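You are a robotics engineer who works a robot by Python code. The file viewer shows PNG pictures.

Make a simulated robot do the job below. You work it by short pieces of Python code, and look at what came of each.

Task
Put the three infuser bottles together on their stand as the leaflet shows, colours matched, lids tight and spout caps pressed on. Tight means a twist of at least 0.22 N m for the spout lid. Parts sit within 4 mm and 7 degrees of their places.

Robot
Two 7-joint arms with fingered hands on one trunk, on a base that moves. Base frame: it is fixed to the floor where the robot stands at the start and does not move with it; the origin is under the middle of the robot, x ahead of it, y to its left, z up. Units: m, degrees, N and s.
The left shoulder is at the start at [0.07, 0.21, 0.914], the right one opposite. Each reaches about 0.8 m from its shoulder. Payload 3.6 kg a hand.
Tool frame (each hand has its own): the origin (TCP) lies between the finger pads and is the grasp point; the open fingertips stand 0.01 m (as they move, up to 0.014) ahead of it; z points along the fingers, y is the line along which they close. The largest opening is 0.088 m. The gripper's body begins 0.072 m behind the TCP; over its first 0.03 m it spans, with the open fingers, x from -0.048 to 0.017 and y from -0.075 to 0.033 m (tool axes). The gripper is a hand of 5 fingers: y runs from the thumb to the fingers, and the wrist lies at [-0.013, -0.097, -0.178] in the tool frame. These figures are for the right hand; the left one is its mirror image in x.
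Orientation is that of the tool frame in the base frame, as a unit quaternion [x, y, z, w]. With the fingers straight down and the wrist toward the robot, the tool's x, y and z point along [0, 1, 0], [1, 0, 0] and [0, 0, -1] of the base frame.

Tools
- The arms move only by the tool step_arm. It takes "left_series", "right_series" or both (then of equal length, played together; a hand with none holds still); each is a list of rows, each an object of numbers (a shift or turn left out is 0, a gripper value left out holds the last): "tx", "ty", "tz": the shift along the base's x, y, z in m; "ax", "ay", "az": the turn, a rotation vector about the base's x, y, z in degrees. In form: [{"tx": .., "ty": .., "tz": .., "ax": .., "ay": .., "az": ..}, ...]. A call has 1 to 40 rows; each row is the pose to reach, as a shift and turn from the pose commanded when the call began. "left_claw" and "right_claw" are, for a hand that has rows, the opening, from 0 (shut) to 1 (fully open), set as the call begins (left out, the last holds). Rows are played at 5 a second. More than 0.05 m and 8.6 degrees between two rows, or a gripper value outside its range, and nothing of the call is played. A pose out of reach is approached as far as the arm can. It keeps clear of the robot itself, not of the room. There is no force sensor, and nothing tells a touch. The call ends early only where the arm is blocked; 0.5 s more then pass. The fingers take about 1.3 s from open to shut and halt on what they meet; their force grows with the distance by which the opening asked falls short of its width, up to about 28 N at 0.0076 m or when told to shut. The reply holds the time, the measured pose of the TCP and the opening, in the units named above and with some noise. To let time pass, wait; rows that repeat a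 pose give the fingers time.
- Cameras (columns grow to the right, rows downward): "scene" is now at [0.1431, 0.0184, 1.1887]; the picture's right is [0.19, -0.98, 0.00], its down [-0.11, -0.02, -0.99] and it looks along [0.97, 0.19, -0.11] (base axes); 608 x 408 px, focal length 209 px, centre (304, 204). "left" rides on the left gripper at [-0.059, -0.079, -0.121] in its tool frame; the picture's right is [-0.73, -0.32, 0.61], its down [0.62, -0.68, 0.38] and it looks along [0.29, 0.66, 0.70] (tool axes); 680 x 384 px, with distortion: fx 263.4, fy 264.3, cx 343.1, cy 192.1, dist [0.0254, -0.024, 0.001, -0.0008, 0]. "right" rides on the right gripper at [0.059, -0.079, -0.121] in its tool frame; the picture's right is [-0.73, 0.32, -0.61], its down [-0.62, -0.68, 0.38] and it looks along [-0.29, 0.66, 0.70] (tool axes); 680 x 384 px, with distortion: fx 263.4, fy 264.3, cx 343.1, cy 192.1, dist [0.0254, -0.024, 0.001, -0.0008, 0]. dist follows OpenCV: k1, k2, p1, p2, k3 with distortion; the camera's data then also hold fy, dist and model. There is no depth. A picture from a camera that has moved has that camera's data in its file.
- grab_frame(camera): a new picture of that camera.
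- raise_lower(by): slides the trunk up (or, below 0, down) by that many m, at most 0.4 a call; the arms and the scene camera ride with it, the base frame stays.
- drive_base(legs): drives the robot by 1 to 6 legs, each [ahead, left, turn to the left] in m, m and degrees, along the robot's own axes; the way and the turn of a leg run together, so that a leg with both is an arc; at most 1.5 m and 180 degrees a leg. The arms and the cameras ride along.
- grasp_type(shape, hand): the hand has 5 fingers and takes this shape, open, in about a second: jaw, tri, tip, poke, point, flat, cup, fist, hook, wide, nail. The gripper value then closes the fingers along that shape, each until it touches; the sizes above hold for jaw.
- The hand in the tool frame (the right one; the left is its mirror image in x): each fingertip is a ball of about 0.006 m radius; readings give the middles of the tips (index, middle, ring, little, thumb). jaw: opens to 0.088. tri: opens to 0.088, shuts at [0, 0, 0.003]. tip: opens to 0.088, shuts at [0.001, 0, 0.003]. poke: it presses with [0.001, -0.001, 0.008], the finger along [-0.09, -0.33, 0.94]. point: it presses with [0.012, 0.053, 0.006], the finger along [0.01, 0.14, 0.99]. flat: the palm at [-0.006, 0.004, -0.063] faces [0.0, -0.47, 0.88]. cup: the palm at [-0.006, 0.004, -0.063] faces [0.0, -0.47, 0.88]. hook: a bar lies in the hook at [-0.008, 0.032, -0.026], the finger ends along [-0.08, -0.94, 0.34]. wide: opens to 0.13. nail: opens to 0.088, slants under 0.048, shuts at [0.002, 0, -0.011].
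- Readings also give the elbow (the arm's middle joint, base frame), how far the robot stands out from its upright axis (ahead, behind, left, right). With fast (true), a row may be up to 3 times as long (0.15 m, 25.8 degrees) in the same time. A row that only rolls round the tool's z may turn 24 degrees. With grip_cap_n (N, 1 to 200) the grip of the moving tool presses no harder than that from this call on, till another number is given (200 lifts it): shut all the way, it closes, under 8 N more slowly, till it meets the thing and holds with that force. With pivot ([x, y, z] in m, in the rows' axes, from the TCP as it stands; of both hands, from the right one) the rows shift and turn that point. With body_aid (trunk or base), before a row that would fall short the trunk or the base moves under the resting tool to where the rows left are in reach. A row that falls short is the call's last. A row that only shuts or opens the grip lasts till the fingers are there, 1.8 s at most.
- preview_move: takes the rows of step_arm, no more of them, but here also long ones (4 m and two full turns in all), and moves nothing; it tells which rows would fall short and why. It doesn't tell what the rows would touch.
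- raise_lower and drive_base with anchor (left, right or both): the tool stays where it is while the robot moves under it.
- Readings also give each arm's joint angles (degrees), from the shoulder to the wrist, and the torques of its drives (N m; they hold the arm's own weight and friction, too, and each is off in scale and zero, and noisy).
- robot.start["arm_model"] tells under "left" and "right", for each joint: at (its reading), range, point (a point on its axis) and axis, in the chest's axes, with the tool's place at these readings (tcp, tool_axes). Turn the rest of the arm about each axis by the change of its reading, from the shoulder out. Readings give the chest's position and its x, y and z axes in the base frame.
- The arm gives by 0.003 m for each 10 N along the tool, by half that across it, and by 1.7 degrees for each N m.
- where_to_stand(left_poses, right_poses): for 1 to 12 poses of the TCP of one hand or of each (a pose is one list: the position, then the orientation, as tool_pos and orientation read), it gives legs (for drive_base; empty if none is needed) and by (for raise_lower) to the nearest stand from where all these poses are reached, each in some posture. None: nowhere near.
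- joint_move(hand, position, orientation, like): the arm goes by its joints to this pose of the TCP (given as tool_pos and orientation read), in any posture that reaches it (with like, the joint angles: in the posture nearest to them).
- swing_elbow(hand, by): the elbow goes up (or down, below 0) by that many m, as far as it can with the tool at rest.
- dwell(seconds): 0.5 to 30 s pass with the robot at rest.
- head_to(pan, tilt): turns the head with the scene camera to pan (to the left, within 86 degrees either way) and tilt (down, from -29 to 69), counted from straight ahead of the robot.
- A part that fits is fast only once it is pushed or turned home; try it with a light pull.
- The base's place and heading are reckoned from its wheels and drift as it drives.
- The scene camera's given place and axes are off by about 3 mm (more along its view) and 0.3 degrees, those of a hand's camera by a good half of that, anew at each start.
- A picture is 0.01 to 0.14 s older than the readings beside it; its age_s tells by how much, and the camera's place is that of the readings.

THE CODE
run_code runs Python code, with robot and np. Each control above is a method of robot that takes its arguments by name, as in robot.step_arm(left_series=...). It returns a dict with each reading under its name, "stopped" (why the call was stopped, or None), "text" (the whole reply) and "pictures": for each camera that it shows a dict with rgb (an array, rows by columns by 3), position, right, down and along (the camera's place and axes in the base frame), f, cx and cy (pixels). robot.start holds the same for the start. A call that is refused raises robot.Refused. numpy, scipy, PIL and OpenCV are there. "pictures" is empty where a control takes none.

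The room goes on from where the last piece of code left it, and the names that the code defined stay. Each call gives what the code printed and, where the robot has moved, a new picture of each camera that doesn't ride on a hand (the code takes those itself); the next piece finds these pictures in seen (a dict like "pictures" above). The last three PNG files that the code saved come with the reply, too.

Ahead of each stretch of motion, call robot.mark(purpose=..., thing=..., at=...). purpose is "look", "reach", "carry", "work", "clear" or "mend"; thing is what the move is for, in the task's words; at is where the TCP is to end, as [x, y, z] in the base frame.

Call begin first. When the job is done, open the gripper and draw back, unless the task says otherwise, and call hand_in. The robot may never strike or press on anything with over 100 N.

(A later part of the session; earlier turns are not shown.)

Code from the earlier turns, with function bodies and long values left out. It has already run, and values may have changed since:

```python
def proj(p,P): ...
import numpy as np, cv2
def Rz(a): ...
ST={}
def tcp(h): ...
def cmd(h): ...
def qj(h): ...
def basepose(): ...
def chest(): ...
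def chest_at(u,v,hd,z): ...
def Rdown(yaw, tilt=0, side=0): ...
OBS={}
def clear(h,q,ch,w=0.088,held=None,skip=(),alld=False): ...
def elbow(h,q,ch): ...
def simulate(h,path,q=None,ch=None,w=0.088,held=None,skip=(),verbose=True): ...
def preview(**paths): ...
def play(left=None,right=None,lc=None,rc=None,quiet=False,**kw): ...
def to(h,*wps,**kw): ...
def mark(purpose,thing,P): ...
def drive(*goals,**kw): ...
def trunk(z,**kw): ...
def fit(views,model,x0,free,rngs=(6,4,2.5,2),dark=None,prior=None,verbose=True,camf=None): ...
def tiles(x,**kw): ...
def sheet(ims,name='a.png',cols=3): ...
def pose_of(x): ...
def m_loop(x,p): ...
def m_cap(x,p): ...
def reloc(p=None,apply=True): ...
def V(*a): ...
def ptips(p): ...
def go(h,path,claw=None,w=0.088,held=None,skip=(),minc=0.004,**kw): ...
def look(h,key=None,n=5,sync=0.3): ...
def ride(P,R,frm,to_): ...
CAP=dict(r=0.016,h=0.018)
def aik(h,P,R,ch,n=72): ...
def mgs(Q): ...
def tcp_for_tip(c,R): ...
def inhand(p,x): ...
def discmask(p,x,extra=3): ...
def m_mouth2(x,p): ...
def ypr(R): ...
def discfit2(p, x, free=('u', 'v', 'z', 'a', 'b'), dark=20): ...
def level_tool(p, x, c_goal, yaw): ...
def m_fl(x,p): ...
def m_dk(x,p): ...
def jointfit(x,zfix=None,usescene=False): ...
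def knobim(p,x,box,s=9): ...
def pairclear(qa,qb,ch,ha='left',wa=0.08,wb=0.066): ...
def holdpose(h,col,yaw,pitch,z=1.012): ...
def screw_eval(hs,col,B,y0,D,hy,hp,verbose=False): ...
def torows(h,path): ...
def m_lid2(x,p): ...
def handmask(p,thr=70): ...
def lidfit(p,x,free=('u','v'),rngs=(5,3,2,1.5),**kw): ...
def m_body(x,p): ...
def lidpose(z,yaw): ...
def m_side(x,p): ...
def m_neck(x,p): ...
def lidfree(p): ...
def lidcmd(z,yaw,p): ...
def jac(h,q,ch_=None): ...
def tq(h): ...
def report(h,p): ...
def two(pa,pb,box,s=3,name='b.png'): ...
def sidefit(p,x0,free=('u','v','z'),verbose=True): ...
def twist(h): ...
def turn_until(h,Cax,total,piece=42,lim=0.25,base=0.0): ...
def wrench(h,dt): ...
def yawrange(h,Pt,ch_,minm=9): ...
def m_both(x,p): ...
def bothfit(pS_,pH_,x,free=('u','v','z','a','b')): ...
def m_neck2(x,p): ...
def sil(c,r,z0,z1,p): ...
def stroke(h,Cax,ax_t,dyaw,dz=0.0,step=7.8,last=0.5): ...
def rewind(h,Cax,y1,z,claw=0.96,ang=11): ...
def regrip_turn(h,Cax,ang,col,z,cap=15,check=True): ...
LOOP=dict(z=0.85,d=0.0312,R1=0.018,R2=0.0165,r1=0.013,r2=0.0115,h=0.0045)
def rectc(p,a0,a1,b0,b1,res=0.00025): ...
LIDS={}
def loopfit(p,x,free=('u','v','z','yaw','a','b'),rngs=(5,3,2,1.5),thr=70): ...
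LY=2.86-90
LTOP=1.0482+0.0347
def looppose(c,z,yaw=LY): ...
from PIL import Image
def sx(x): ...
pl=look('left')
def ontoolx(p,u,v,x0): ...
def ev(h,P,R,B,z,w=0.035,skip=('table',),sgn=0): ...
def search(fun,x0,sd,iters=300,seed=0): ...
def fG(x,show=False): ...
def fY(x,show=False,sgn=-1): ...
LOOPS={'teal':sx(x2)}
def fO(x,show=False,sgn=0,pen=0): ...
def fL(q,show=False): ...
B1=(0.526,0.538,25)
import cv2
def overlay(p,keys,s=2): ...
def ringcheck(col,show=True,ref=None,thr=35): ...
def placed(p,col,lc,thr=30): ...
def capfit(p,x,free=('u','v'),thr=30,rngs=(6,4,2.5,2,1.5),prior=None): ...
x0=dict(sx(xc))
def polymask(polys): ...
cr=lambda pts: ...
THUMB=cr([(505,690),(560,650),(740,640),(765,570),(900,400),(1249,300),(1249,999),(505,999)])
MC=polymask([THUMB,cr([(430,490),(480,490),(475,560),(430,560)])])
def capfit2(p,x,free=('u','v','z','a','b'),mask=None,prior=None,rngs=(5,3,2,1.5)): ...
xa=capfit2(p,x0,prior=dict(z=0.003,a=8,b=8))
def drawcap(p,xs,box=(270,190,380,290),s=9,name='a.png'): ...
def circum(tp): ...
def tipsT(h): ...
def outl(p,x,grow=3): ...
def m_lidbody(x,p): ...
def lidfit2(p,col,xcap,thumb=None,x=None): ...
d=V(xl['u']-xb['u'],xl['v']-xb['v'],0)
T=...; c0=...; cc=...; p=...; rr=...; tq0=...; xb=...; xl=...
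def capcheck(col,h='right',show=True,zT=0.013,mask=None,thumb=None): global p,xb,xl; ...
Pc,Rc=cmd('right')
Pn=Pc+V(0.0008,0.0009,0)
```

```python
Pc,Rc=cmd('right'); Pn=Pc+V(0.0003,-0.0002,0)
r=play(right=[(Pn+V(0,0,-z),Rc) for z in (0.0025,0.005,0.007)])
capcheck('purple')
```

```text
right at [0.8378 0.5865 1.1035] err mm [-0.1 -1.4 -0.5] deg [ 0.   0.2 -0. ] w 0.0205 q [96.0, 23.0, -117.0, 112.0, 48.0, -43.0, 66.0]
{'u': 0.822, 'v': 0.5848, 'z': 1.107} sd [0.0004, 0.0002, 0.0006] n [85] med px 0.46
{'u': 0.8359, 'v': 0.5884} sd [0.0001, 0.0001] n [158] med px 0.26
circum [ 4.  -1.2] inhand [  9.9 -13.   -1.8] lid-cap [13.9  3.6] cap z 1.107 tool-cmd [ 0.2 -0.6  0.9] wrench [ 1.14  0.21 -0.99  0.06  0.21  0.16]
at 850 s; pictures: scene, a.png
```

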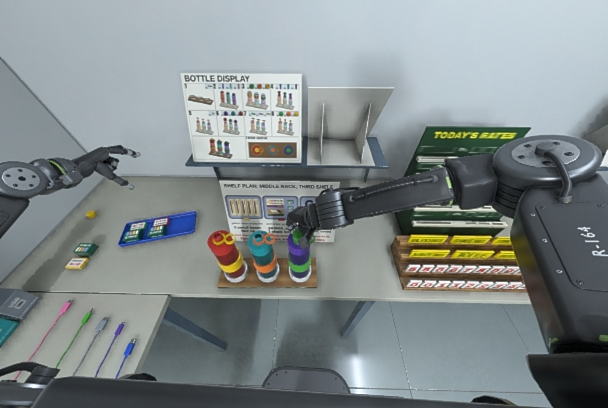

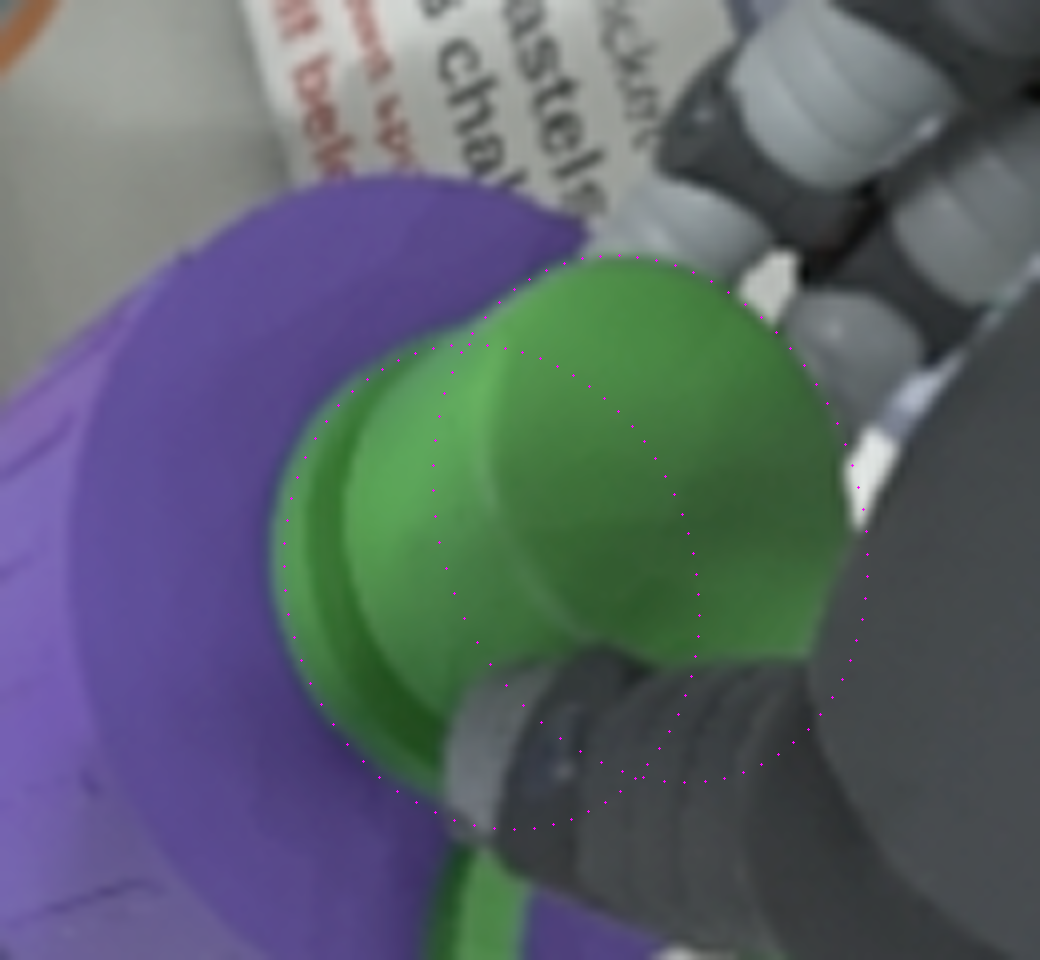

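```python
def press_read(h='right',name='a.png',xref=None):
    global p
    p=look(h,n=3); T=p['tool']
    print('tcp z',round(T[0][2],4),'tool-cmd',np.round(1000*(T[0]-cmd(h)[0]),1),'wrench',np.round(wrench(h,tq(h)-tq0),2),'tips',np.round(1000*tipsT(h),1).tolist())
    cc,rr=circum(tipsT(h)); c0=T[0]+T[1]@xref
    x=dict(x0); x.update(u=c0[0],v=c0[1],z=c0[2],a=0,b=0)
    return drawcap(p,[x],box=(250,180,380,300) if h=='right' else (300,180,430,300),s=8,name=name)
XR=V(0.0031,-0.0008,0.0129)
Pc,Rc=cmd('right')
r=play(right=[(Pc+V(0,0,-z),Rc) for z in (0.002,0.004,0.006)])
press_read(xref=XR);
```

```text
right at [0.8371 0.5876 1.1   ] err mm [-0.8 -0.1  1.7] deg [ 0.1 -0.1 -0. ] w 0.0212 q [95.0, 23.0, -117.0, 111.0, 48.0, -43.0, 66.0]
tcp z 1.1006 tool-cmd [-1.   0.4  1.6] wrench [ 0.66 -0.06  6.4   0.07  0.09  0.04] tips [[7.3, 16.9, 3.5], [-8.6, 14.2, 1.5], [0.0, -20.5, 2.4]]
at 851 s; pictures: scene, a.png
```

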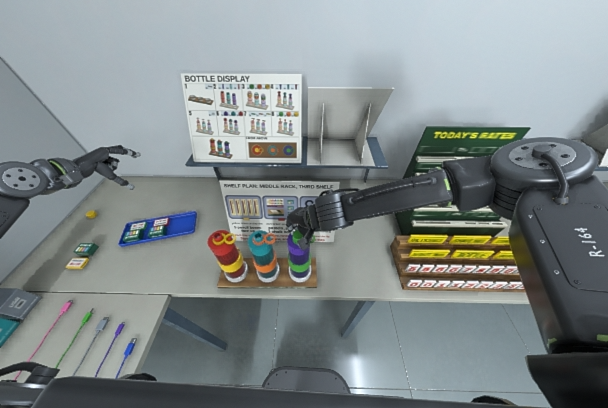

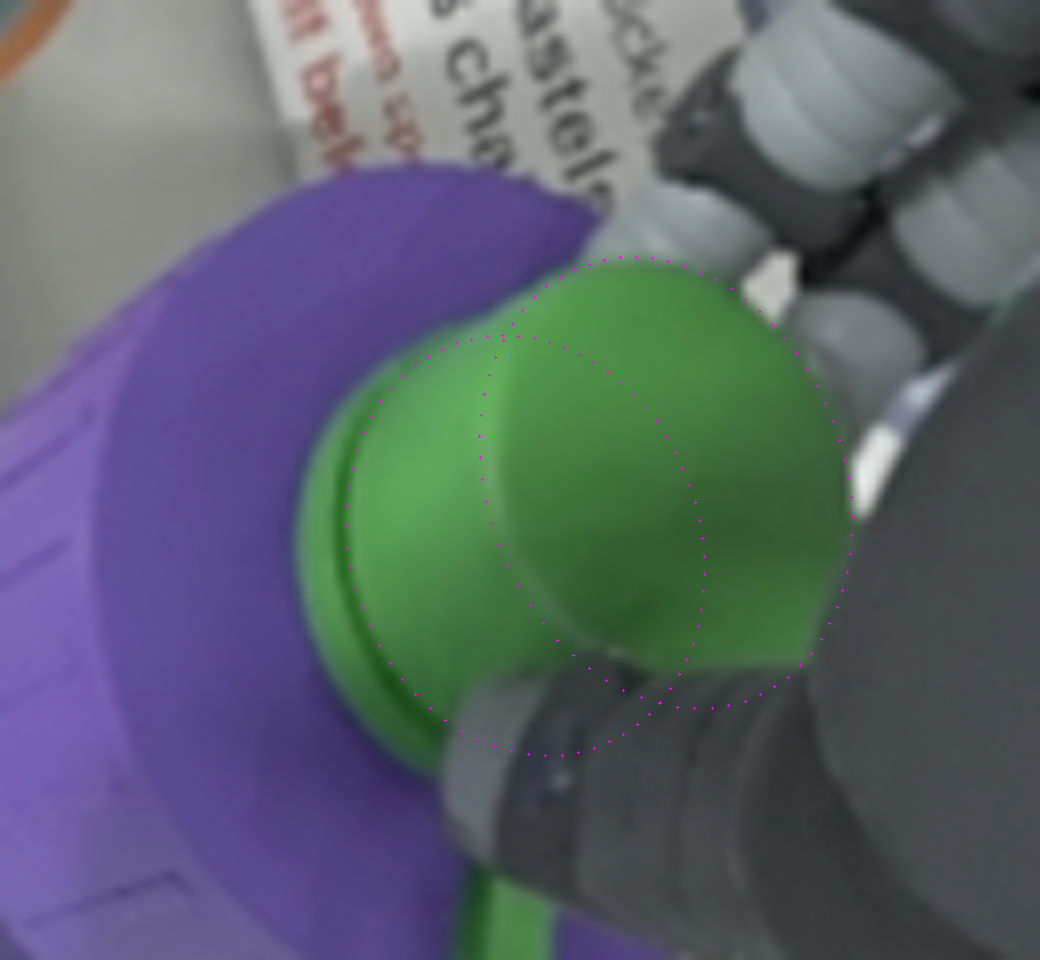

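```python
Pc,Rc=cmd('right')
r=play(right=[(Pc+V(0,0,-z),Rc) for z in (0.002,0.004,0.006)])
press_read(xref=XR);
```

```text
right at [0.8368 0.5896 1.1001] err mm [-0.8  1.7  7.1] deg [ 0.2 -0.3 -0. ] w 0.022 q [94.0, 22.0, -116.0, 111.0, 47.0, -43.0, 66.0]
tcp z 1.1 tool-cmd [0.3 0.6 4.9] wrench [ 1.25  0.11 16.43  0.06 -0.04 -0.04] tips [[7.3, 16.9, 3.5], [-7.8, 14.8, 1.6], [0.0, -20.5, 2.4]]
at 852 s; pictures: scene, a.png
```

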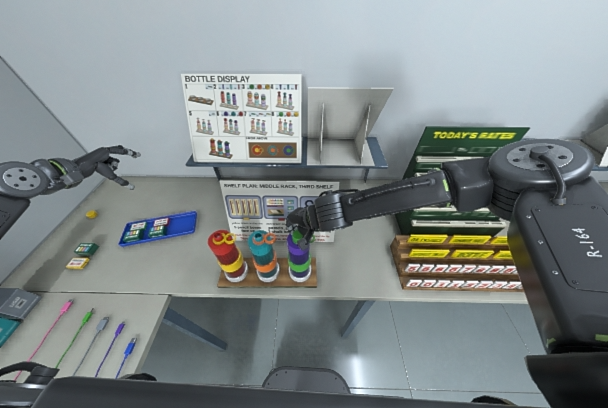

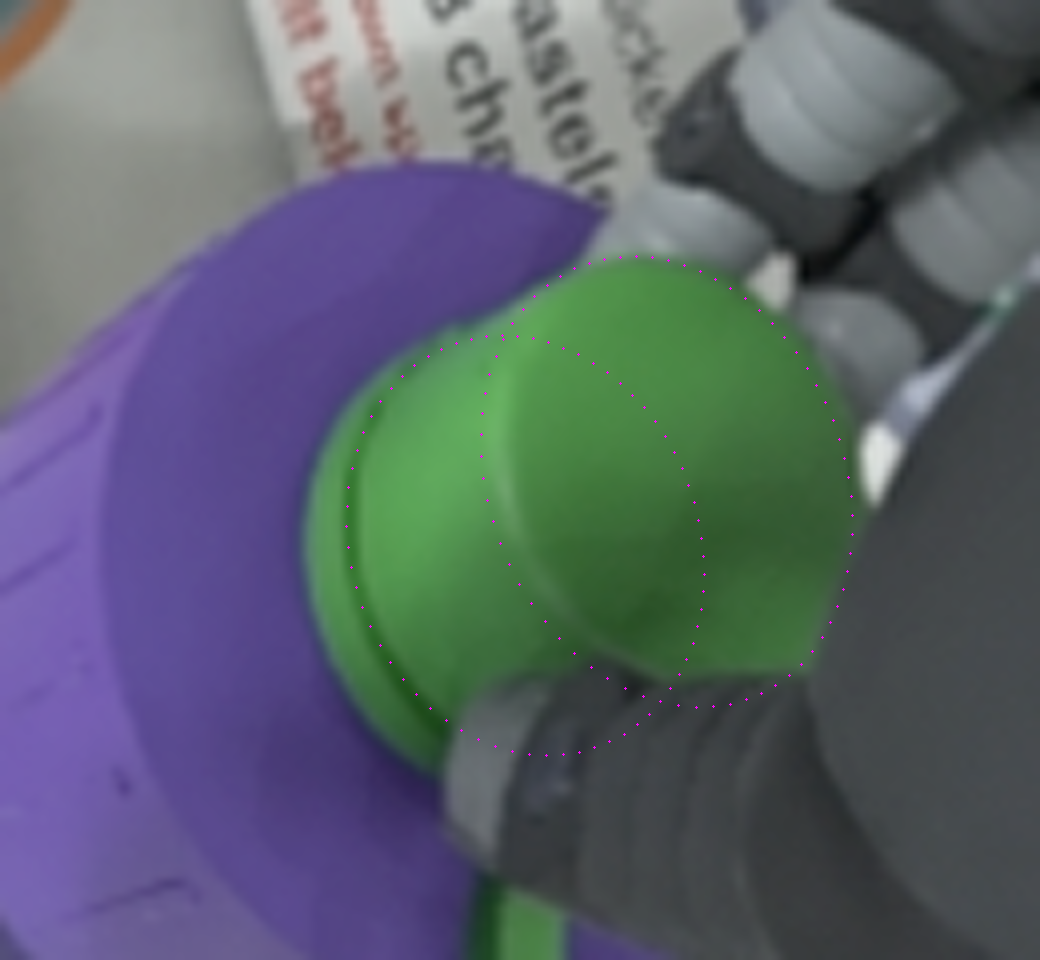

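```python
Pc,Rc=cmd('right'); zc0=1.1012
pA=p
xlA=lidfit2(p,'purple',dict(x0,u=0.835,v=0.589,z=1.088,a=0,b=0))
path=[(V(Pc[0],Pc[1],z),Rc) for z in (1.098,1.102,1.1055)]
r=play(right=path)
press_read(xref=XR)
m=handmask(p,45)&polymask([THUMB])
two(pA,p,(200,160,380,330),s=4,name='b.png')
```

```text
{'u': 0.8359, 'v': 0.5894} sd [0.0001, 0.0001] n [160] med px 0.23
right at [0.8376 0.5868 1.1015] err mm [-0.1 -1.4 -4. ] deg [0.  0.2 0. ] w 0.021 q [96.0, 22.0, -118.0, 112.0, 48.0, -42.0, 68.0]
tcp z 1.1022 tool-cmd [ 0.5 -0.8 -2.3] wrench [ 2.07  2.6  -1.65 -0.07  0.22  0.14] tips [[7.3, 16.9, 3.5], [-9.2, 15.6, 3.3], [-1.8, -20.3, 1.8]]
at 853 s; pictures: scene, a.png, b.png
```

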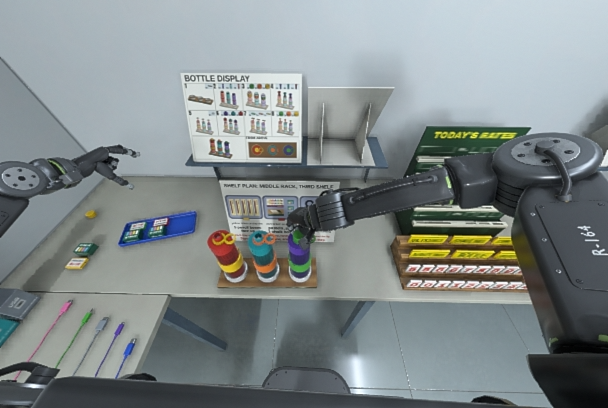

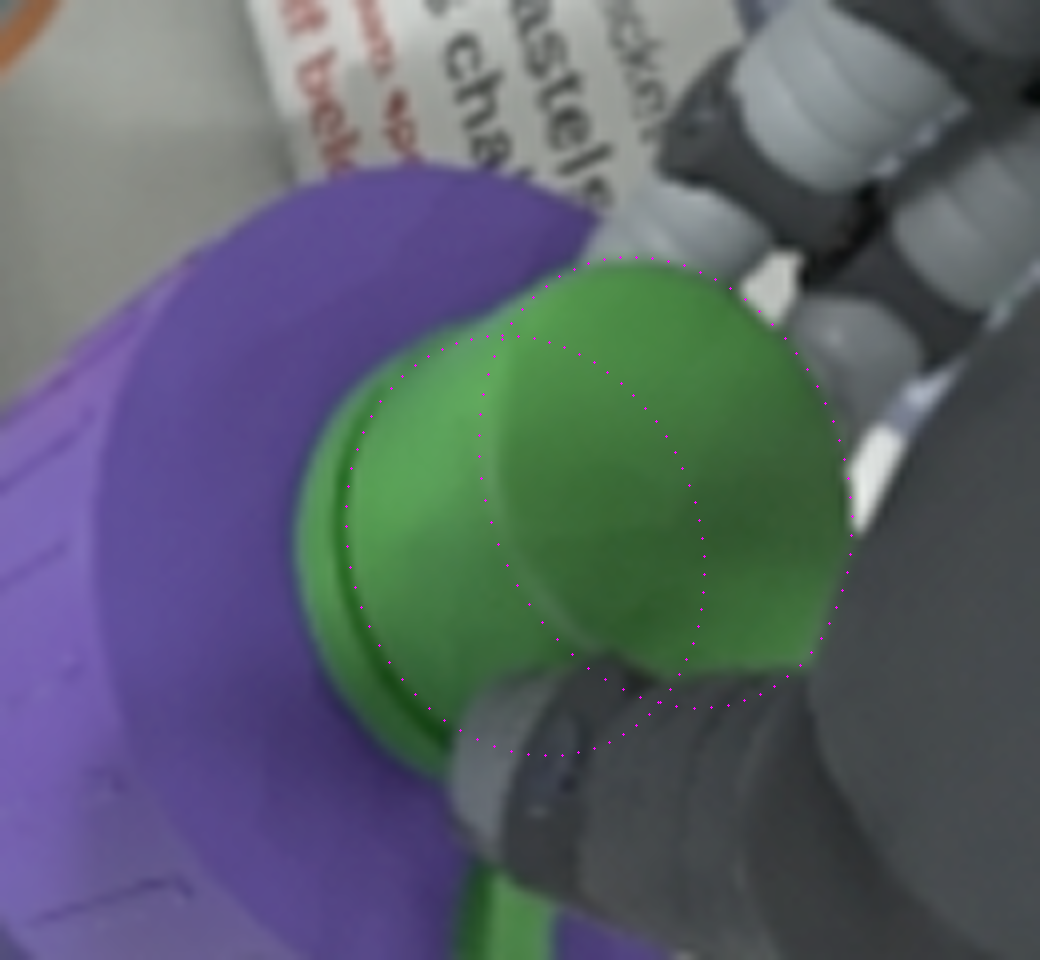

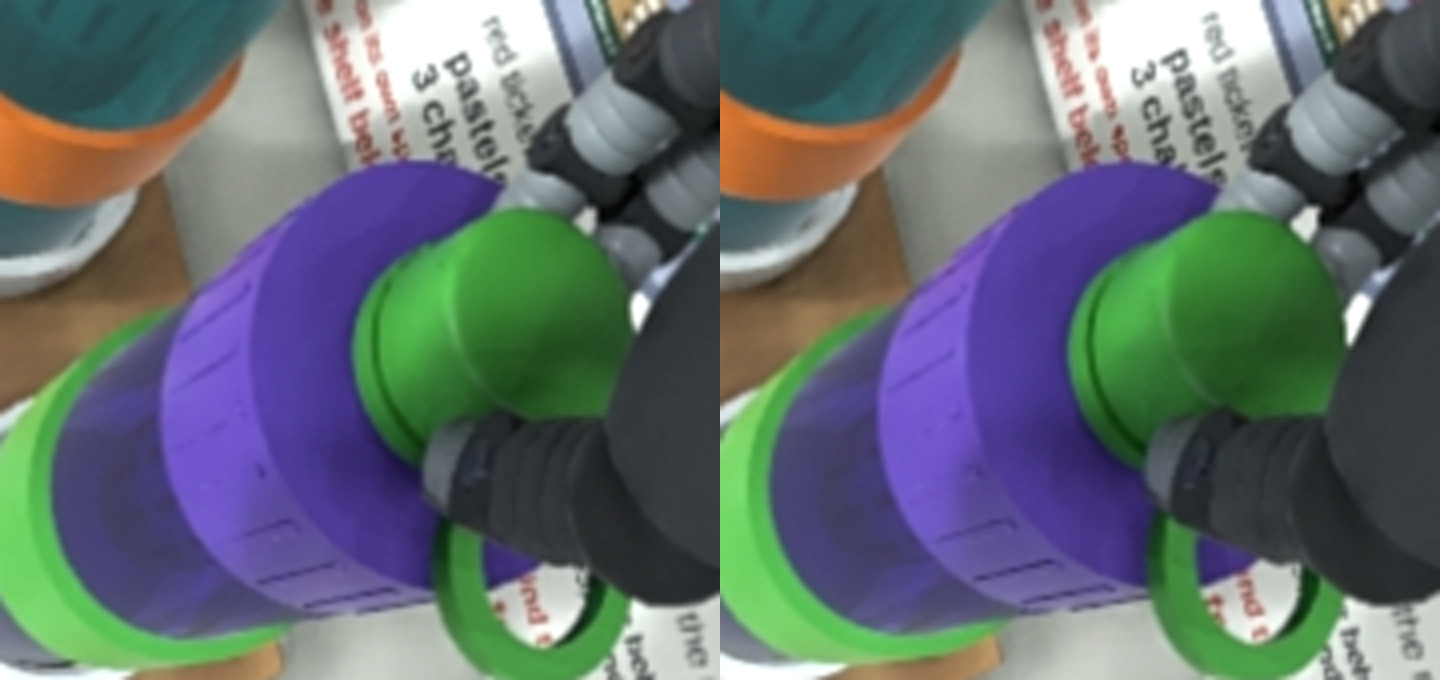

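```python
pB=p
Pc,Rc=cmd('right')
r=play(right=[(Pc+V(0,0,0.0035),Rc)])
press_read(xref=XR)
two(pB,p,(200,160,380,330),s=4,name='b.png')
```

```text
right at [0.8384 0.5869 1.1044] err mm [ 0.5 -0.9 -3.6] deg [ 0.   0.1 -0. ] w 0.0208 q [97.0, 22.0, -118.0, 112.0, 48.0, -42.0, 67.0]
tcp z 1.1055 tool-cmd [-0.2 -0.3 -1.8] wrench [ 2.57  3.71 -5.7  -0.07  0.07  0.03] tips [[7.3, 16.9, 3.5], [-8.7, 14.6, 2.7], [-1.8, -20.3, 1.8]]
at 854 s; pictures: scene, a.png, b.png
```

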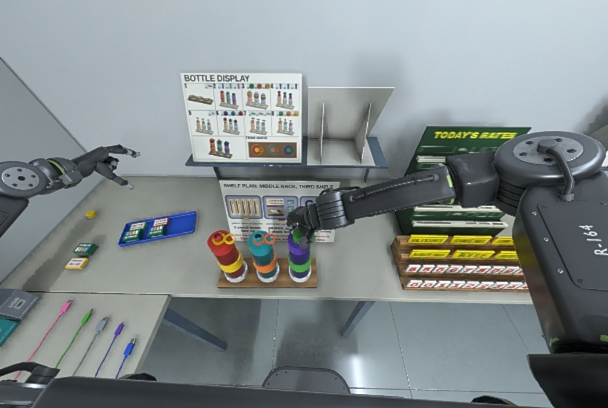

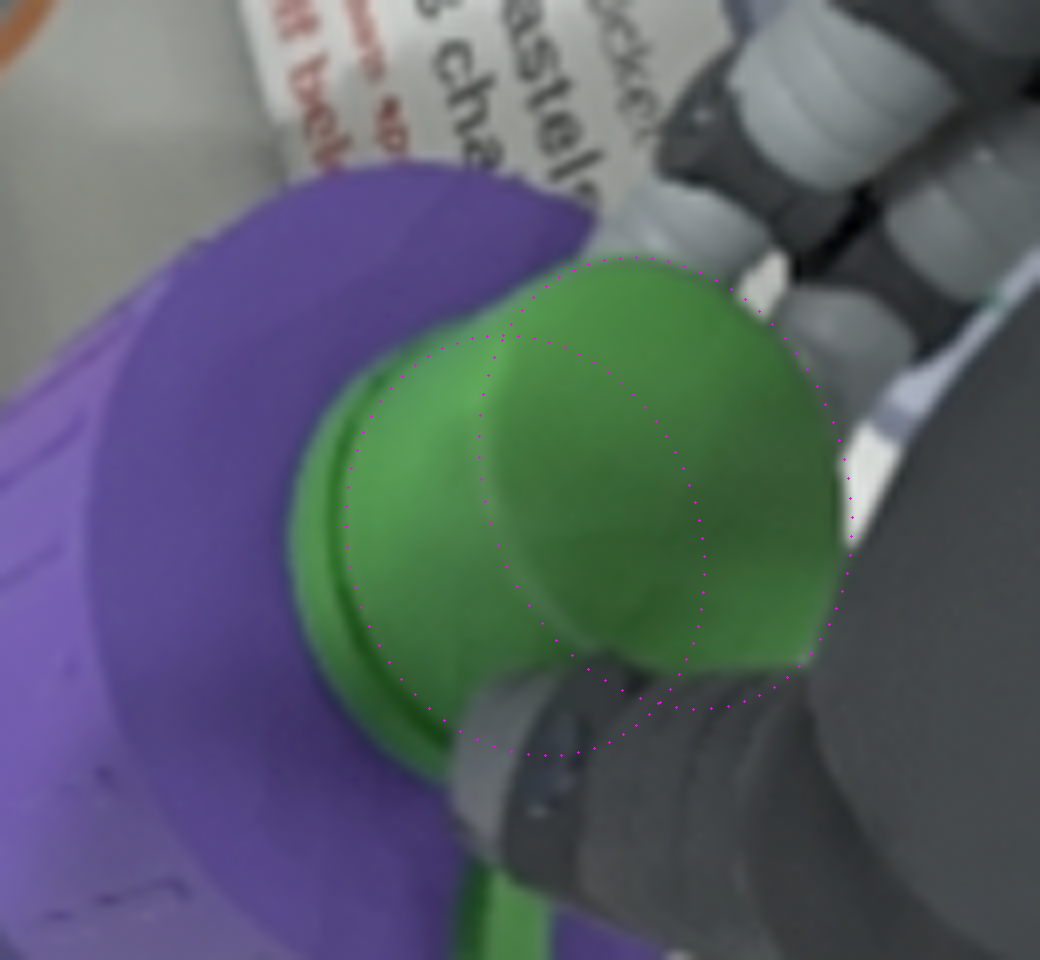

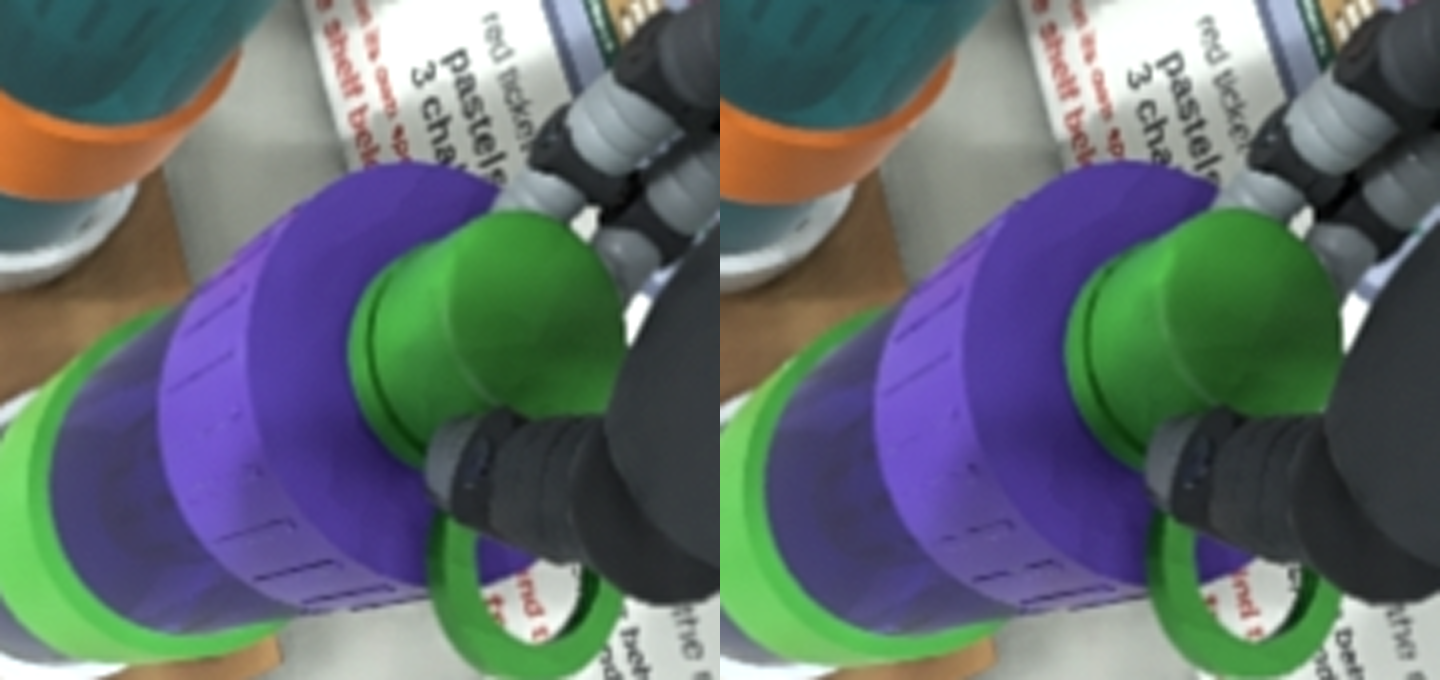

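```python
Pc,Rc=cmd('right')
Pd=V(Pc[0]-0.0005,Pc[1]+0.0003,1.0995)
r=play(right=[(Pd+V(0,0,0.004),Rc),(Pd,Rc)])
path=to('right',(Pd+V(0,0,0.03),Rc),(Pd+V(0.005,-0.025,0.05),Rz(5)@Rc),rnd=0.012,step=0.025)
mark('clear','green cap',path[-1][0])
r=play(right=[(Pd,Rc)],rc=0.6)
r=play(right=path)
p=look('right')
Image.fromarray(np.clip(255*(p['rgb']/255.)**0.8,0,255).astype(np.uint8)).resize((1360,768),Image.BICUBIC).save('b.png')
xcap=dict(x0,u=0.8345,v=0.589,z=1.088,a=0,b=0)
xl=lidfit2(p,'purple',xcap,thumb=[(0,0),(1,0),(1,1)])
xcap.update(u=xl['u'],v=xl['v'])
c=proj(p,V(xl['u'],xl['v'],1.09))[0].astype(int)
drawcap(p,[xcap,dict(LOOPS['purple'],r=0.018,h=0.0045,u=xl['u'],v=xl['v'])],box=(c[0]-55,c[1]-50,c[0]+65,c[1]+60),s=8);
```

```text
right at [0.8351 0.5862 1.1022] err mm [-2.2 -1.7  2.7] deg [ 0.1 -0.1  0.1] w 0.0214 q [96.0, 22.0, -118.0, 112.0, 47.0, -42.0, 68.0]
right at [0.8366 0.5878 1.0976] err mm [-0.7 -0.2 -1.9] deg [-0.   0.1 -0. ] w 0.0524 q [96.0, 22.0, -118.0, 112.0, 47.0, -42.0, 68.0]
right at [0.8425 0.562  1.148 ] err mm [ 0.2 -1.  -1.5] deg [ 0.3  0.1 -0.2] w 0.0527 q [104.0, 28.0, -118.0, 115.0, 60.0, -38.0, 54.0]
{'u': 0.8333, 'v': 0.589} sd [0.0001, 0.0001] n [136] med px 0.19
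at 859 s; pictures: scene, b.png, a.png
```

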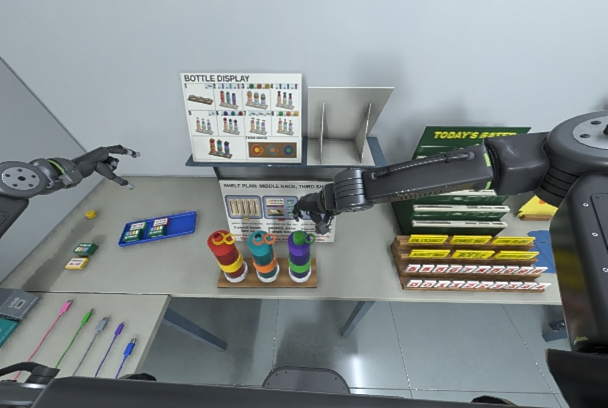

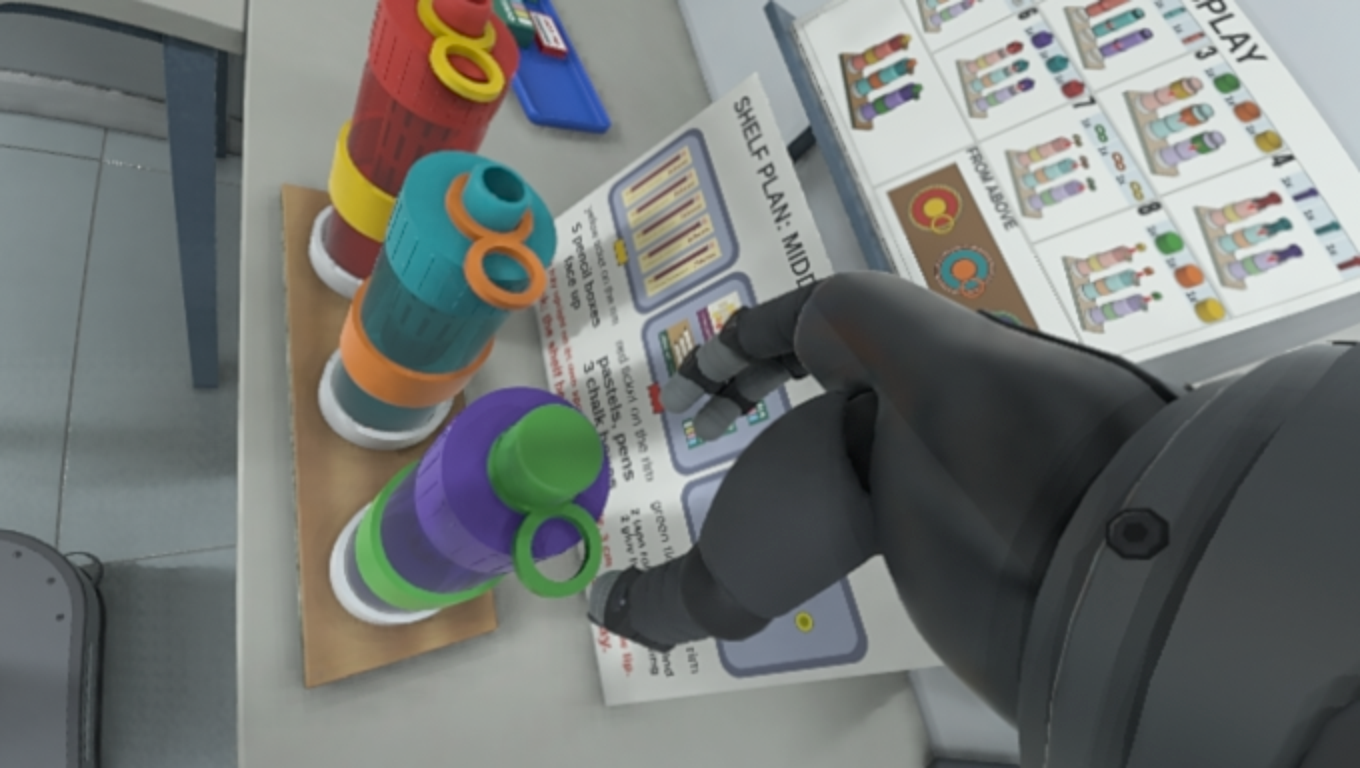

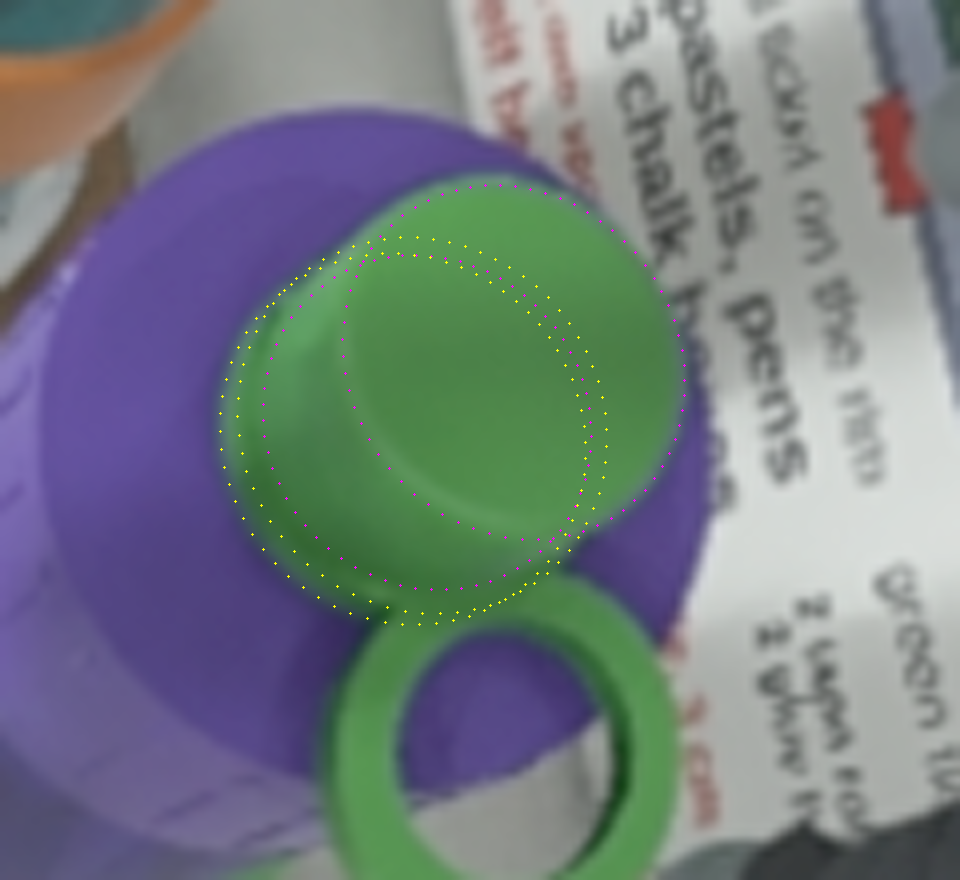

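```python
def smallring(p,col,lc,xl,capz=1.088,thr=30):
    x=dict(LOOP); x.update(u=xl['u'],v=xl['v'],z=LTOP,yaw=LY,a=0,b=0,col=lc)
    m=handmask(p,thr)&~outl(p,dict(CAP,u=xl['u'],v=xl['v'],z=capz,a=0,b=0,h=0.0185),2)
    x=fit([dict(p,mask=m)],m_loop,x,['u','v','yaw'],rngs=(5,3,2,1.5))
    print(col,'loop off mm',np.round([1000*(x['u']-xl['u']),1000*(x['v']-xl['v'])],1),'yaw err',round(x['yaw']-LY,1)); return x
xs=smallring(p,'purple','green',xl)
OBS['pspout']=('c',np.array([0.834,0.589]),0.018,OBS['pspout'][3],1.107); print(OBS['pspout'],OBS['tspout'])
OBS.pop('gcap',None)
OC=V(1.1452,0.5535,0.8635)
for z in (1.1,1.15,1.2):
  for tilt,side in ((0,0),(4,0),(4,-4),(0,-6),(6,-3)):
    print(z,tilt,side,[(yaw,int(r[0]),r[2][1][:3]+r[2][2][:3] if r[2] else None) for yaw in (60,70,80,90,100) for r in [ev('right',OC,Rdown(yaw,tilt,side),B1,z,w=0.05,skip=('table','ocap','foot'),sgn=-1)]])
```

```text
{'u': 0.8338, 'v': 0.5888, 'yaw': -83.071} sd [0.0001, 0.0001, 0.2302] n [171] med px 0.17
purple loop off mm [ 0.5 -0.3] yaw err 4.1
('c', array([0.834, 0.589]), 0.018, 1.08, 1.107) ('c', array([0.8272, 0.7035]), 0.012, 1.08, 1.104)
1.1 0 0 [(60, -4, 'boacam'), (70, 5, 'boacam'), (80, 0, 'shewri'), (90, -3, 'shewri'), (100, -3, 'shewri')]
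1.1 4 0 [(60, -6, 'boacam'), (70, 4, 'boacam'), (80, 8, 'shewri'), (90, 4, 'shewri'), (100, 4, 'shewri')]
1.1 4 -4 [(60, -12, 'boacam'), (70, -2, 'boacam'), (80, 10, 'boacam'), (90, 5, 'shewri'), (100, 4, 'shewri')]
1.1 0 -6 [(60, -12, 'boacam'), (70, -5, 'boacam'), (80, 6, 'boacam'), (90, 1, 'shewri'), (100, -3, 'shewri')]
1.1 6 -3 [(60, -11, 'boacam'), (70, -1, 'boacam'), (80, 12, 'boacam'), (90, 9, 'shewri'), (100, 8, 'shewri')]
1.15 0 0 [(60, -4, 'boacam'), (70, 5, 'boacam'), (80, 1, 'shewri'), (90, -2, 'shewri'), (100, -3, 'shefor')]
1.15 4 0 [(60, -6, 'boacam'), (70, 4, 'boacam'), (80, 8, 'shewri'), (90, 5, 'shewri'), (100, 5, 'shewri')]
1.15 4 -4 [(60, -12, 'boacam'), (70, -2, 'boacam'), (80, 10, 'boacam'), (90, 6, 'shewri'), (100, 4, 'shewri')]
1.15 0 -6 [(60, -12, 'boacam'), (70, -5, 'boacam'), (80, 6, 'boacam'), (90, 1, 'shewri'), (100, -3, 'shewri')]
1.15 6 -3 [(60, -11, 'boacam'), (70, -1, 'boacam'), (80, 12, 'boacam'), (90, 9, 'shewri'), (100, 8, 'shewri')]
1.2 0 0 [(60, -4, 'boacam'), (70, 5, 'boacam'), (80, 1, 'shewri'), (90, -2, 'shewri'), (100, -2, 'shewri')]
1.2 4 0 [(60, -6, 'boacam'), (70, 4, 'boacam'), (80, 8, 'shewri'), (90, 5, 'shewri'), (100, 5, 'shewri')]
1.2 4 -4 [(60, -12, 'boacam'), (70, -2, 'boacam'), (80, 10, 'boacam'), (90, 6, 'shewri'), (100, 4, 'shewri')]
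1.2 0 -6 [(60, -12, 'boacam'), (70, -5, 'boacam'), (80, 6, 'boacam'), (90, 1, 'shewri'), (100, -3, 'shewri')]
1.2 6 -3 [(60, -11, 'boacam'), (70, -1, 'boacam'), (80, 12, 'boacam'), (90, 9, 'shewri'), (100, 8, 'shewri')]
at 859 s; pictures: none, as the robot has not moved
```

```python
o=OBS['leaflet']; print(o)
def rectify(p,c,ex,ey,W_,H_,res):
    xs=(np.arange(int(W_/res))-W_/res/2)*res; ys=(np.arange(int(H_/res))-H_/res/2)*res
    X,Y=np.meshgrid(xs,ys); P=c+X[...,None]*ex+Y[...,None]*ey
    uv=proj(p,P.reshape(-1,3)).reshape(X.shape+(2,)).astype(np.float32)
    return cv2.remap(p['rgb'],uv[...,0],uv[...,1],cv2.INTER_CUBIC)
c,hf,R=o[1],o[2],o[3]
k=np.argmin(hf); ax=[i for i in range(3) if i!=k]
ex=R[:,ax[0]]; ey=R[:,ax[1]]
if abs(ex[1])<abs(ey[1]): ex,ey=ey,ex
ex=ex*(-np.sign(ex[1])); ey=ey*(-np.sign(ey[2]))
im=rectify(pl,c+0.09*ex+0.10*ey,ex,ey,0.26,0.14,0.0002)
Image.fromarray(im).save('a.png')
```

```text
('b', array([1.23965732, 0.80771768, 1.23237443]), array([0.21011128, 0.15228997, 0.003     ]), array([[ 0.02680466, -0.4989372 ,  0.86622352],
       [-0.99963294, -0.01679116,  0.02126136],
       [ 0.00393681, -0.86647546, -0.49920414]]))
at 859 s; pictures: a.png
```

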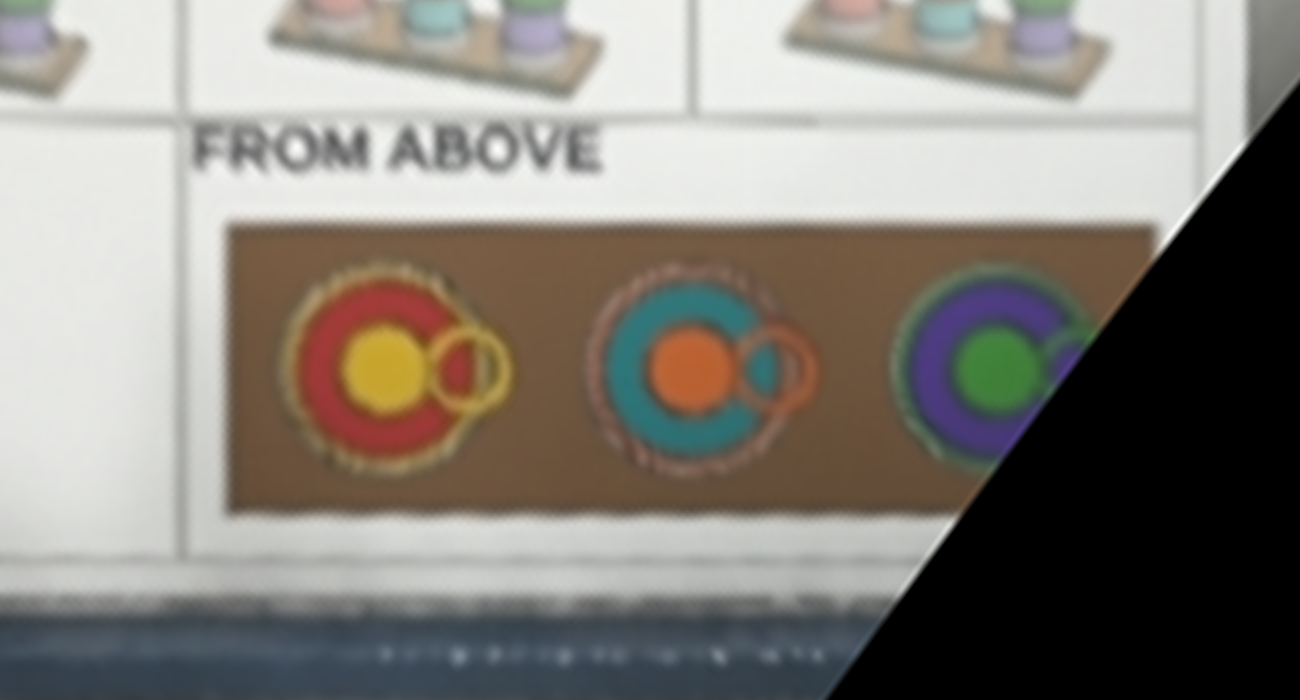

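```python
RO=Rdown(82,7,-2); OC=V(1.1452,0.5535,0.864)
for z in (1.2,1.12):
  ch1=chest_at(*B1,z)
  for nm,P,R in (('pick',OC,RO),('hover',OC+V(0,-0.002,0.013),Rdown(82,13,-2)),('side',V(1.135,0.47,0.88),Rdown(82,13,-2))):
    Q=np.array(aik('right',P,R,ch1)); m=mgs(Q); print(z,nm)
    for q,mm in list(zip(Q,m))[::3]:
        if q[5]<0 and mm>10 and q[2]<30 and q[0]>-30: print('  ',np.round(q),round(mm),[(round(a[0],3),)+tuple(a[1:3]) for a in clear('right',q,ch1,0.05,skip=('table','ocap','foot'),alld=True)[:2]] if False else clear('right',q,ch1,0.05,skip=('table','ocap','foot')),np.round(elbow('right',q,ch1),2))
```

```text
1.2 pick
   [ 34.  43. -31.  81.  81. -62. -48.] 19 (0.014, 'shelf', 'wrist') [0.9  0.26 1.02]
   [ 43.  50. -49.  81.  91. -52. -47.] 29 (0.014, 'shelf', 'wrist') [0.92 0.24 1.06]
   [ 57.  55. -72.  81. 104. -42. -49.] 39 (0.014, 'shelf', 'wrist') [0.93 0.24 1.1 ]
   [ 74.  56. -97.  81. 120. -33. -55.] 35 (0.013, 'shelf', 'wrist') [0.95 0.24 1.14]
   [  89.   53. -122.   81.  143.  -25.  -69.] 17 (0.013, 'shelf', 'wrist') [0.96 0.26 1.18]
1.2 hover
   [ 27.  36. -15.  83.  77. -68. -54.] 13 (0.016, 'board', 'cam') [0.88 0.28 0.99]
   [ 32.  45. -29.  83.  88. -58. -52.] 23 (0.015, 'shelf', 'wrist') [0.89 0.25 1.02]
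   [ 41.  53. -48.  83.  99. -48. -53.] 33 (0.015, 'shelf', 'wrist') [0.91 0.23 1.06]
   [ 56.  58. -71.  83. 114. -39. -57.] 40 (0.015, 'shelf', 'wrist') [0.93 0.22 1.1 ]
   [ 74.  59. -99.  83. 133. -30. -67.] 25 (0.015, 'shelf', 'wrist') [0.94 0.23 1.15]
1.2 side
   [ 18.  48. -10.  86.  89. -68. -60.] 13 (0.019, 'shelf', 'wrist') [0.86 0.21 1.01]
   [ 23.  57. -25.  86. 101. -57. -61.] 24 (0.019, 'shelf', 'wrist') [0.87 0.19 1.05]
   [ 35.  65. -47.  86. 114. -47. -65.] 34 (0.019, 'shelf', 'wrist') [0.89 0.18 1.09]
   [ 59.  70. -80.  86. 131. -38. -73.] 27 (0.018, 'shelf', 'wrist') [0.9  0.17 1.14]
1.12 pick
   [ 39.  46. -29.  88.  81. -70. -40.] 11 (-0.014, 'digits', 'elbow') [0.92 0.25 0.96]
   [ 49.  54. -48.  88.  92. -59. -39.] 22 (0.014, 'shelf', 'wrist') [0.93 0.23 1.01]
   [ 66.  59. -72.  88. 103. -49. -41.] 32 (0.014, 'shelf', 'wrist') [0.94 0.22 1.05]
   [  86.   60. -101.   88.  118.  -39.  -46.] 37 (0.014, 'shelf', 'wrist') [0.95 0.22 1.1 ]
   [ 104.   56. -127.   88.  138.  -30.  -58.] 20 (0.013, 'shelf', 'wrist') [0.95 0.24 1.15]
1.12 hover
   [ 35.  45. -22.  90.  84. -69. -43.] 12 (-0.025, 'digits', 'elbow') [0.91 0.25 0.95]
   [ 43.  54. -39.  90.  94. -58. -43.] 23 (0.007, 'digits', 'elbow') [0.92 0.22 0.99]
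   [ 58.  61. -62.  90. 106. -48. -45.] 33 (0.015, 'shelf', 'wrist') [0.93 0.21 1.04]
   [ 80.  63. -92.  90. 122. -38. -52.] 34 (0.015, 'shelf', 'wrist') [0.94 0.21 1.09]
   [ 101.   60. -122.   90.  143.  -30.  -65.] 17 (0.015, 'shelf', 'wrist') [0.94 0.22 1.14]
1.12 side
   [ 25.  58. -16.  93.  96. -67. -50.] 14 (-0.009, 'digits', 'elbow') [0.88 0.19 0.98]
   [ 35.  67. -35.  93. 108. -57. -53.] 24 (0.011, 'rates', 'elbow') [0.88 0.17 1.02]
   [ 61.  74. -70.  93. 122. -47. -59.] 34 (0.019, 'shelf', 'wrist') [0.89 0.16 1.07]
   [  99.   73. -117.   93.  140.  -38.  -70.] 19 (0.018, 'shelf', 'wrist') [0.9  0.17 1.12]
at 859 s; pictures: none, as the robot has not moved
```

```python
A=tuple(basepose()); zc=chest()[0][2]
Ppre=V(1.03,0.35,1.12); Rpre=Rdown(82,5,-2)
Pa,Ra=ride(Ppre,Rpre,B1+(zc,),(A[0],A[1],A[2],zc))
path=to('right',(V(0.835,0.47,1.15),Rdown(54)),(Pa,Ra),rnd=0.06,step=0.045)
mark('reach','orange cap',OC)
r=go('right',path,claw=0.58,w=0.055)
cl=[(clear('right',qj('right'),c,0.055),clear('left',qj('left'),c,0.08)) for s in (0.25,0.5,0.75,1) for c in [chest_at(*(np.array(A[:3])+(np.array(B1)-np.array(A[:3]))*s),chest()[0][2])]]
print(cl)
if min(min(a[0],b[0]) for a,b in cl)>0.04:
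    r=drive(B1); print(reloc()); print(chest()[0],basepose(),tcp('right')[0],ypr(tcp('right')[1]))
    print(clear('right',qj('right'),chest_at(*basepose(),1.2),0.055),clear('left',qj('left'),chest_at(*basepose(),1.2),0.08))
```

```text
right n 11 ikerr 0.0000 jmargin (11, 3, 5) clear [(0.036, 'pspout', 'tip', 0), (0.057, 'pbot', 'tip', 0), (0.115, 'tbot', 'tip', 0), (0.119, 'CHEST', 'upper', 0)] q [116.0, 103.0, -130.0, 112.0, 115.0, -51.0, -62.0]
right at [0.7541 0.1676 1.1172] err mm [ 0.  -0.1 -2.8] deg [0.2 0.2 0.1] w 0.0511 q [104.0, 101.0, -121.0, 112.0, 118.0, -48.0, -64.0]
[((0.185, 'digits', 'tip'), (0.186, 'CHEST', 'upper')), ((0.174, 'rates', 'tip'), (0.186, 'CHEST', 'upper')), ((0.134, 'board', 'fing'), (0.186, 'CHEST', 'upper')), ((0.067, 'board', 'fing'), (0.186, 'CHEST', 'upper'))]
base [ 0.532  0.533 24.576]
drift [-0.002   0.0009 -0.0692] n 240 med 0.03
[-0.00199503  0.00087673 -0.06924339]
[0.52875788 0.53821248 1.3872    ] [ 0.52972731  0.53415906 24.50680776] [1.02862621 0.34522629 1.1187    ] [81.7  5.2 -1.7]
(0.04, 'rates', 'wrist') (0.186, 'CHEST', 'upper')
at 864 s; pictures: scene
```

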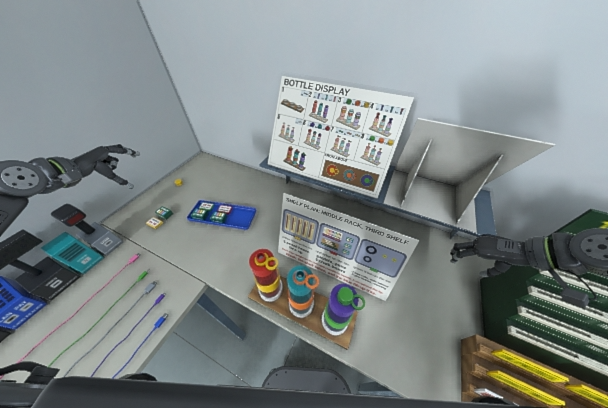

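```python
r=trunk(1.2)
print(tcp('right')[0],qj('right'))
RH=Rdown(82,13,-2)
path=to('right',(V(1.10,0.385,0.90),Rdown(82,9,-2)),(V(1.135,0.46,0.882),RH),(V(1.141,0.515,0.880),RH),rnd=0.03,step=0.03)
q=simulate('right',path,w=0.052,skip=('foot',))
print(preview(right=path)['text'][:30])
```

```text
chest z 1.2036
[1.02971692 0.34654551 0.9307    ] [ 105.   100.9 -122.   111.8  118.2  -47.9  -63.9]
right n 9 ikerr 0.0000 jmargin (9, 5, 5) clear [(0.01, 'ocap', 'tip', 8), (0.015, 'shelf', 'wrist', 8), (0.026, 'easel', 'wrist', 7), (0.03, 'rates', 'fore', 2)] q [86.0, 61.0, -117.0, 84.0, 152.0, -28.0, -82.0]
preview: every row is in reach
right fingertips at the last pose, as now bent (base frame): [[1.205, -0.41, 0.885], [1.214, -0.423, 0.885], [1.184, -0.462, 0.926], [1.188, -0.47, 0.931], [1.161, -0.456, 0.871]]
every row is in reach
right fi
at 868 s; pictures: scene
```

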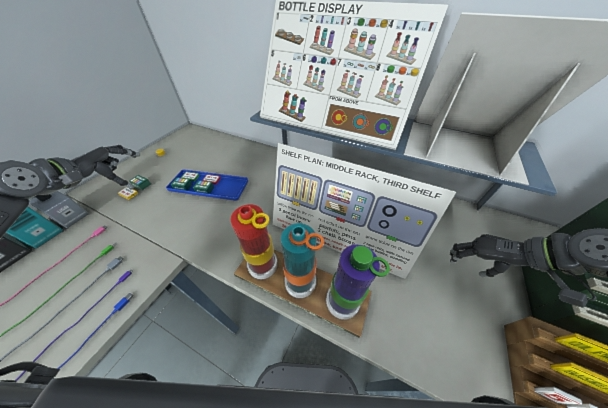

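```python
path=to('right',(V(1.10,0.385,0.90),Rdown(82,9,-2)),(V(1.133,0.45,0.883),RH),(V(1.137,0.49,0.880),RH),rnd=0.03,step=0.03)
r=go('right',path,w=0.052,skip=('foot',))
print(np.round(elbow('right',qj('right'),chest()),3),clear('right',qj('right'),chest(),0.052,skip=('foot',)))
p=look('right'); print(np.round(ptips(p)[[0,1,4]],4))
xo=dict(CAP); xo.update(u=1.1452,v=0.5535,z=0.85,col='orange',a=0,b=0,h=0.0185)
xo=capfit(p,xo)
Image.fromarray(np.clip(255*(p['rgb']/255.)**0.8,0,255).astype(np.uint8)).resize((1360,768),Image.BICUBIC).save('a.png')
t=tiles(xo,size=500,pad=30); sheet(t,name='b.png',cols=1)
```

```text
right n 8 ikerr 0.0000 jmargin (8, 5, 5) clear [(0.017, 'ocap', 'tip', 7), (0.018, 'shelf', 'wrist', 5), (0.028, 'easel', 'wrist', 5), (0.029, 'rates', 'fore', 2)] q [86.0, 65.0, -117.0, 85.0, 153.0, -30.0, -85.0]
right at [1.1368 0.4885 0.88  ] err mm [-0.2 -1.5 -0. ] deg [ 0.1 -0.1 -0.1] w 0.051 q [80.0, 67.0, -107.0, 86.0, 144.0, -32.0, -79.0]
[0.922 0.189 1.165] (0.018, 'shelf', 'wrist')
[[1.136  0.52   0.8849]
 [1.1508 0.5169 0.8861]
 [1.1346 0.4558 0.8711]]
{'u': 1.1482, 'v': 0.5535} sd [0.0001, 0.0002] n [60] med px 0.13
at 870 s; pictures: scene, a.png, b.png
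```

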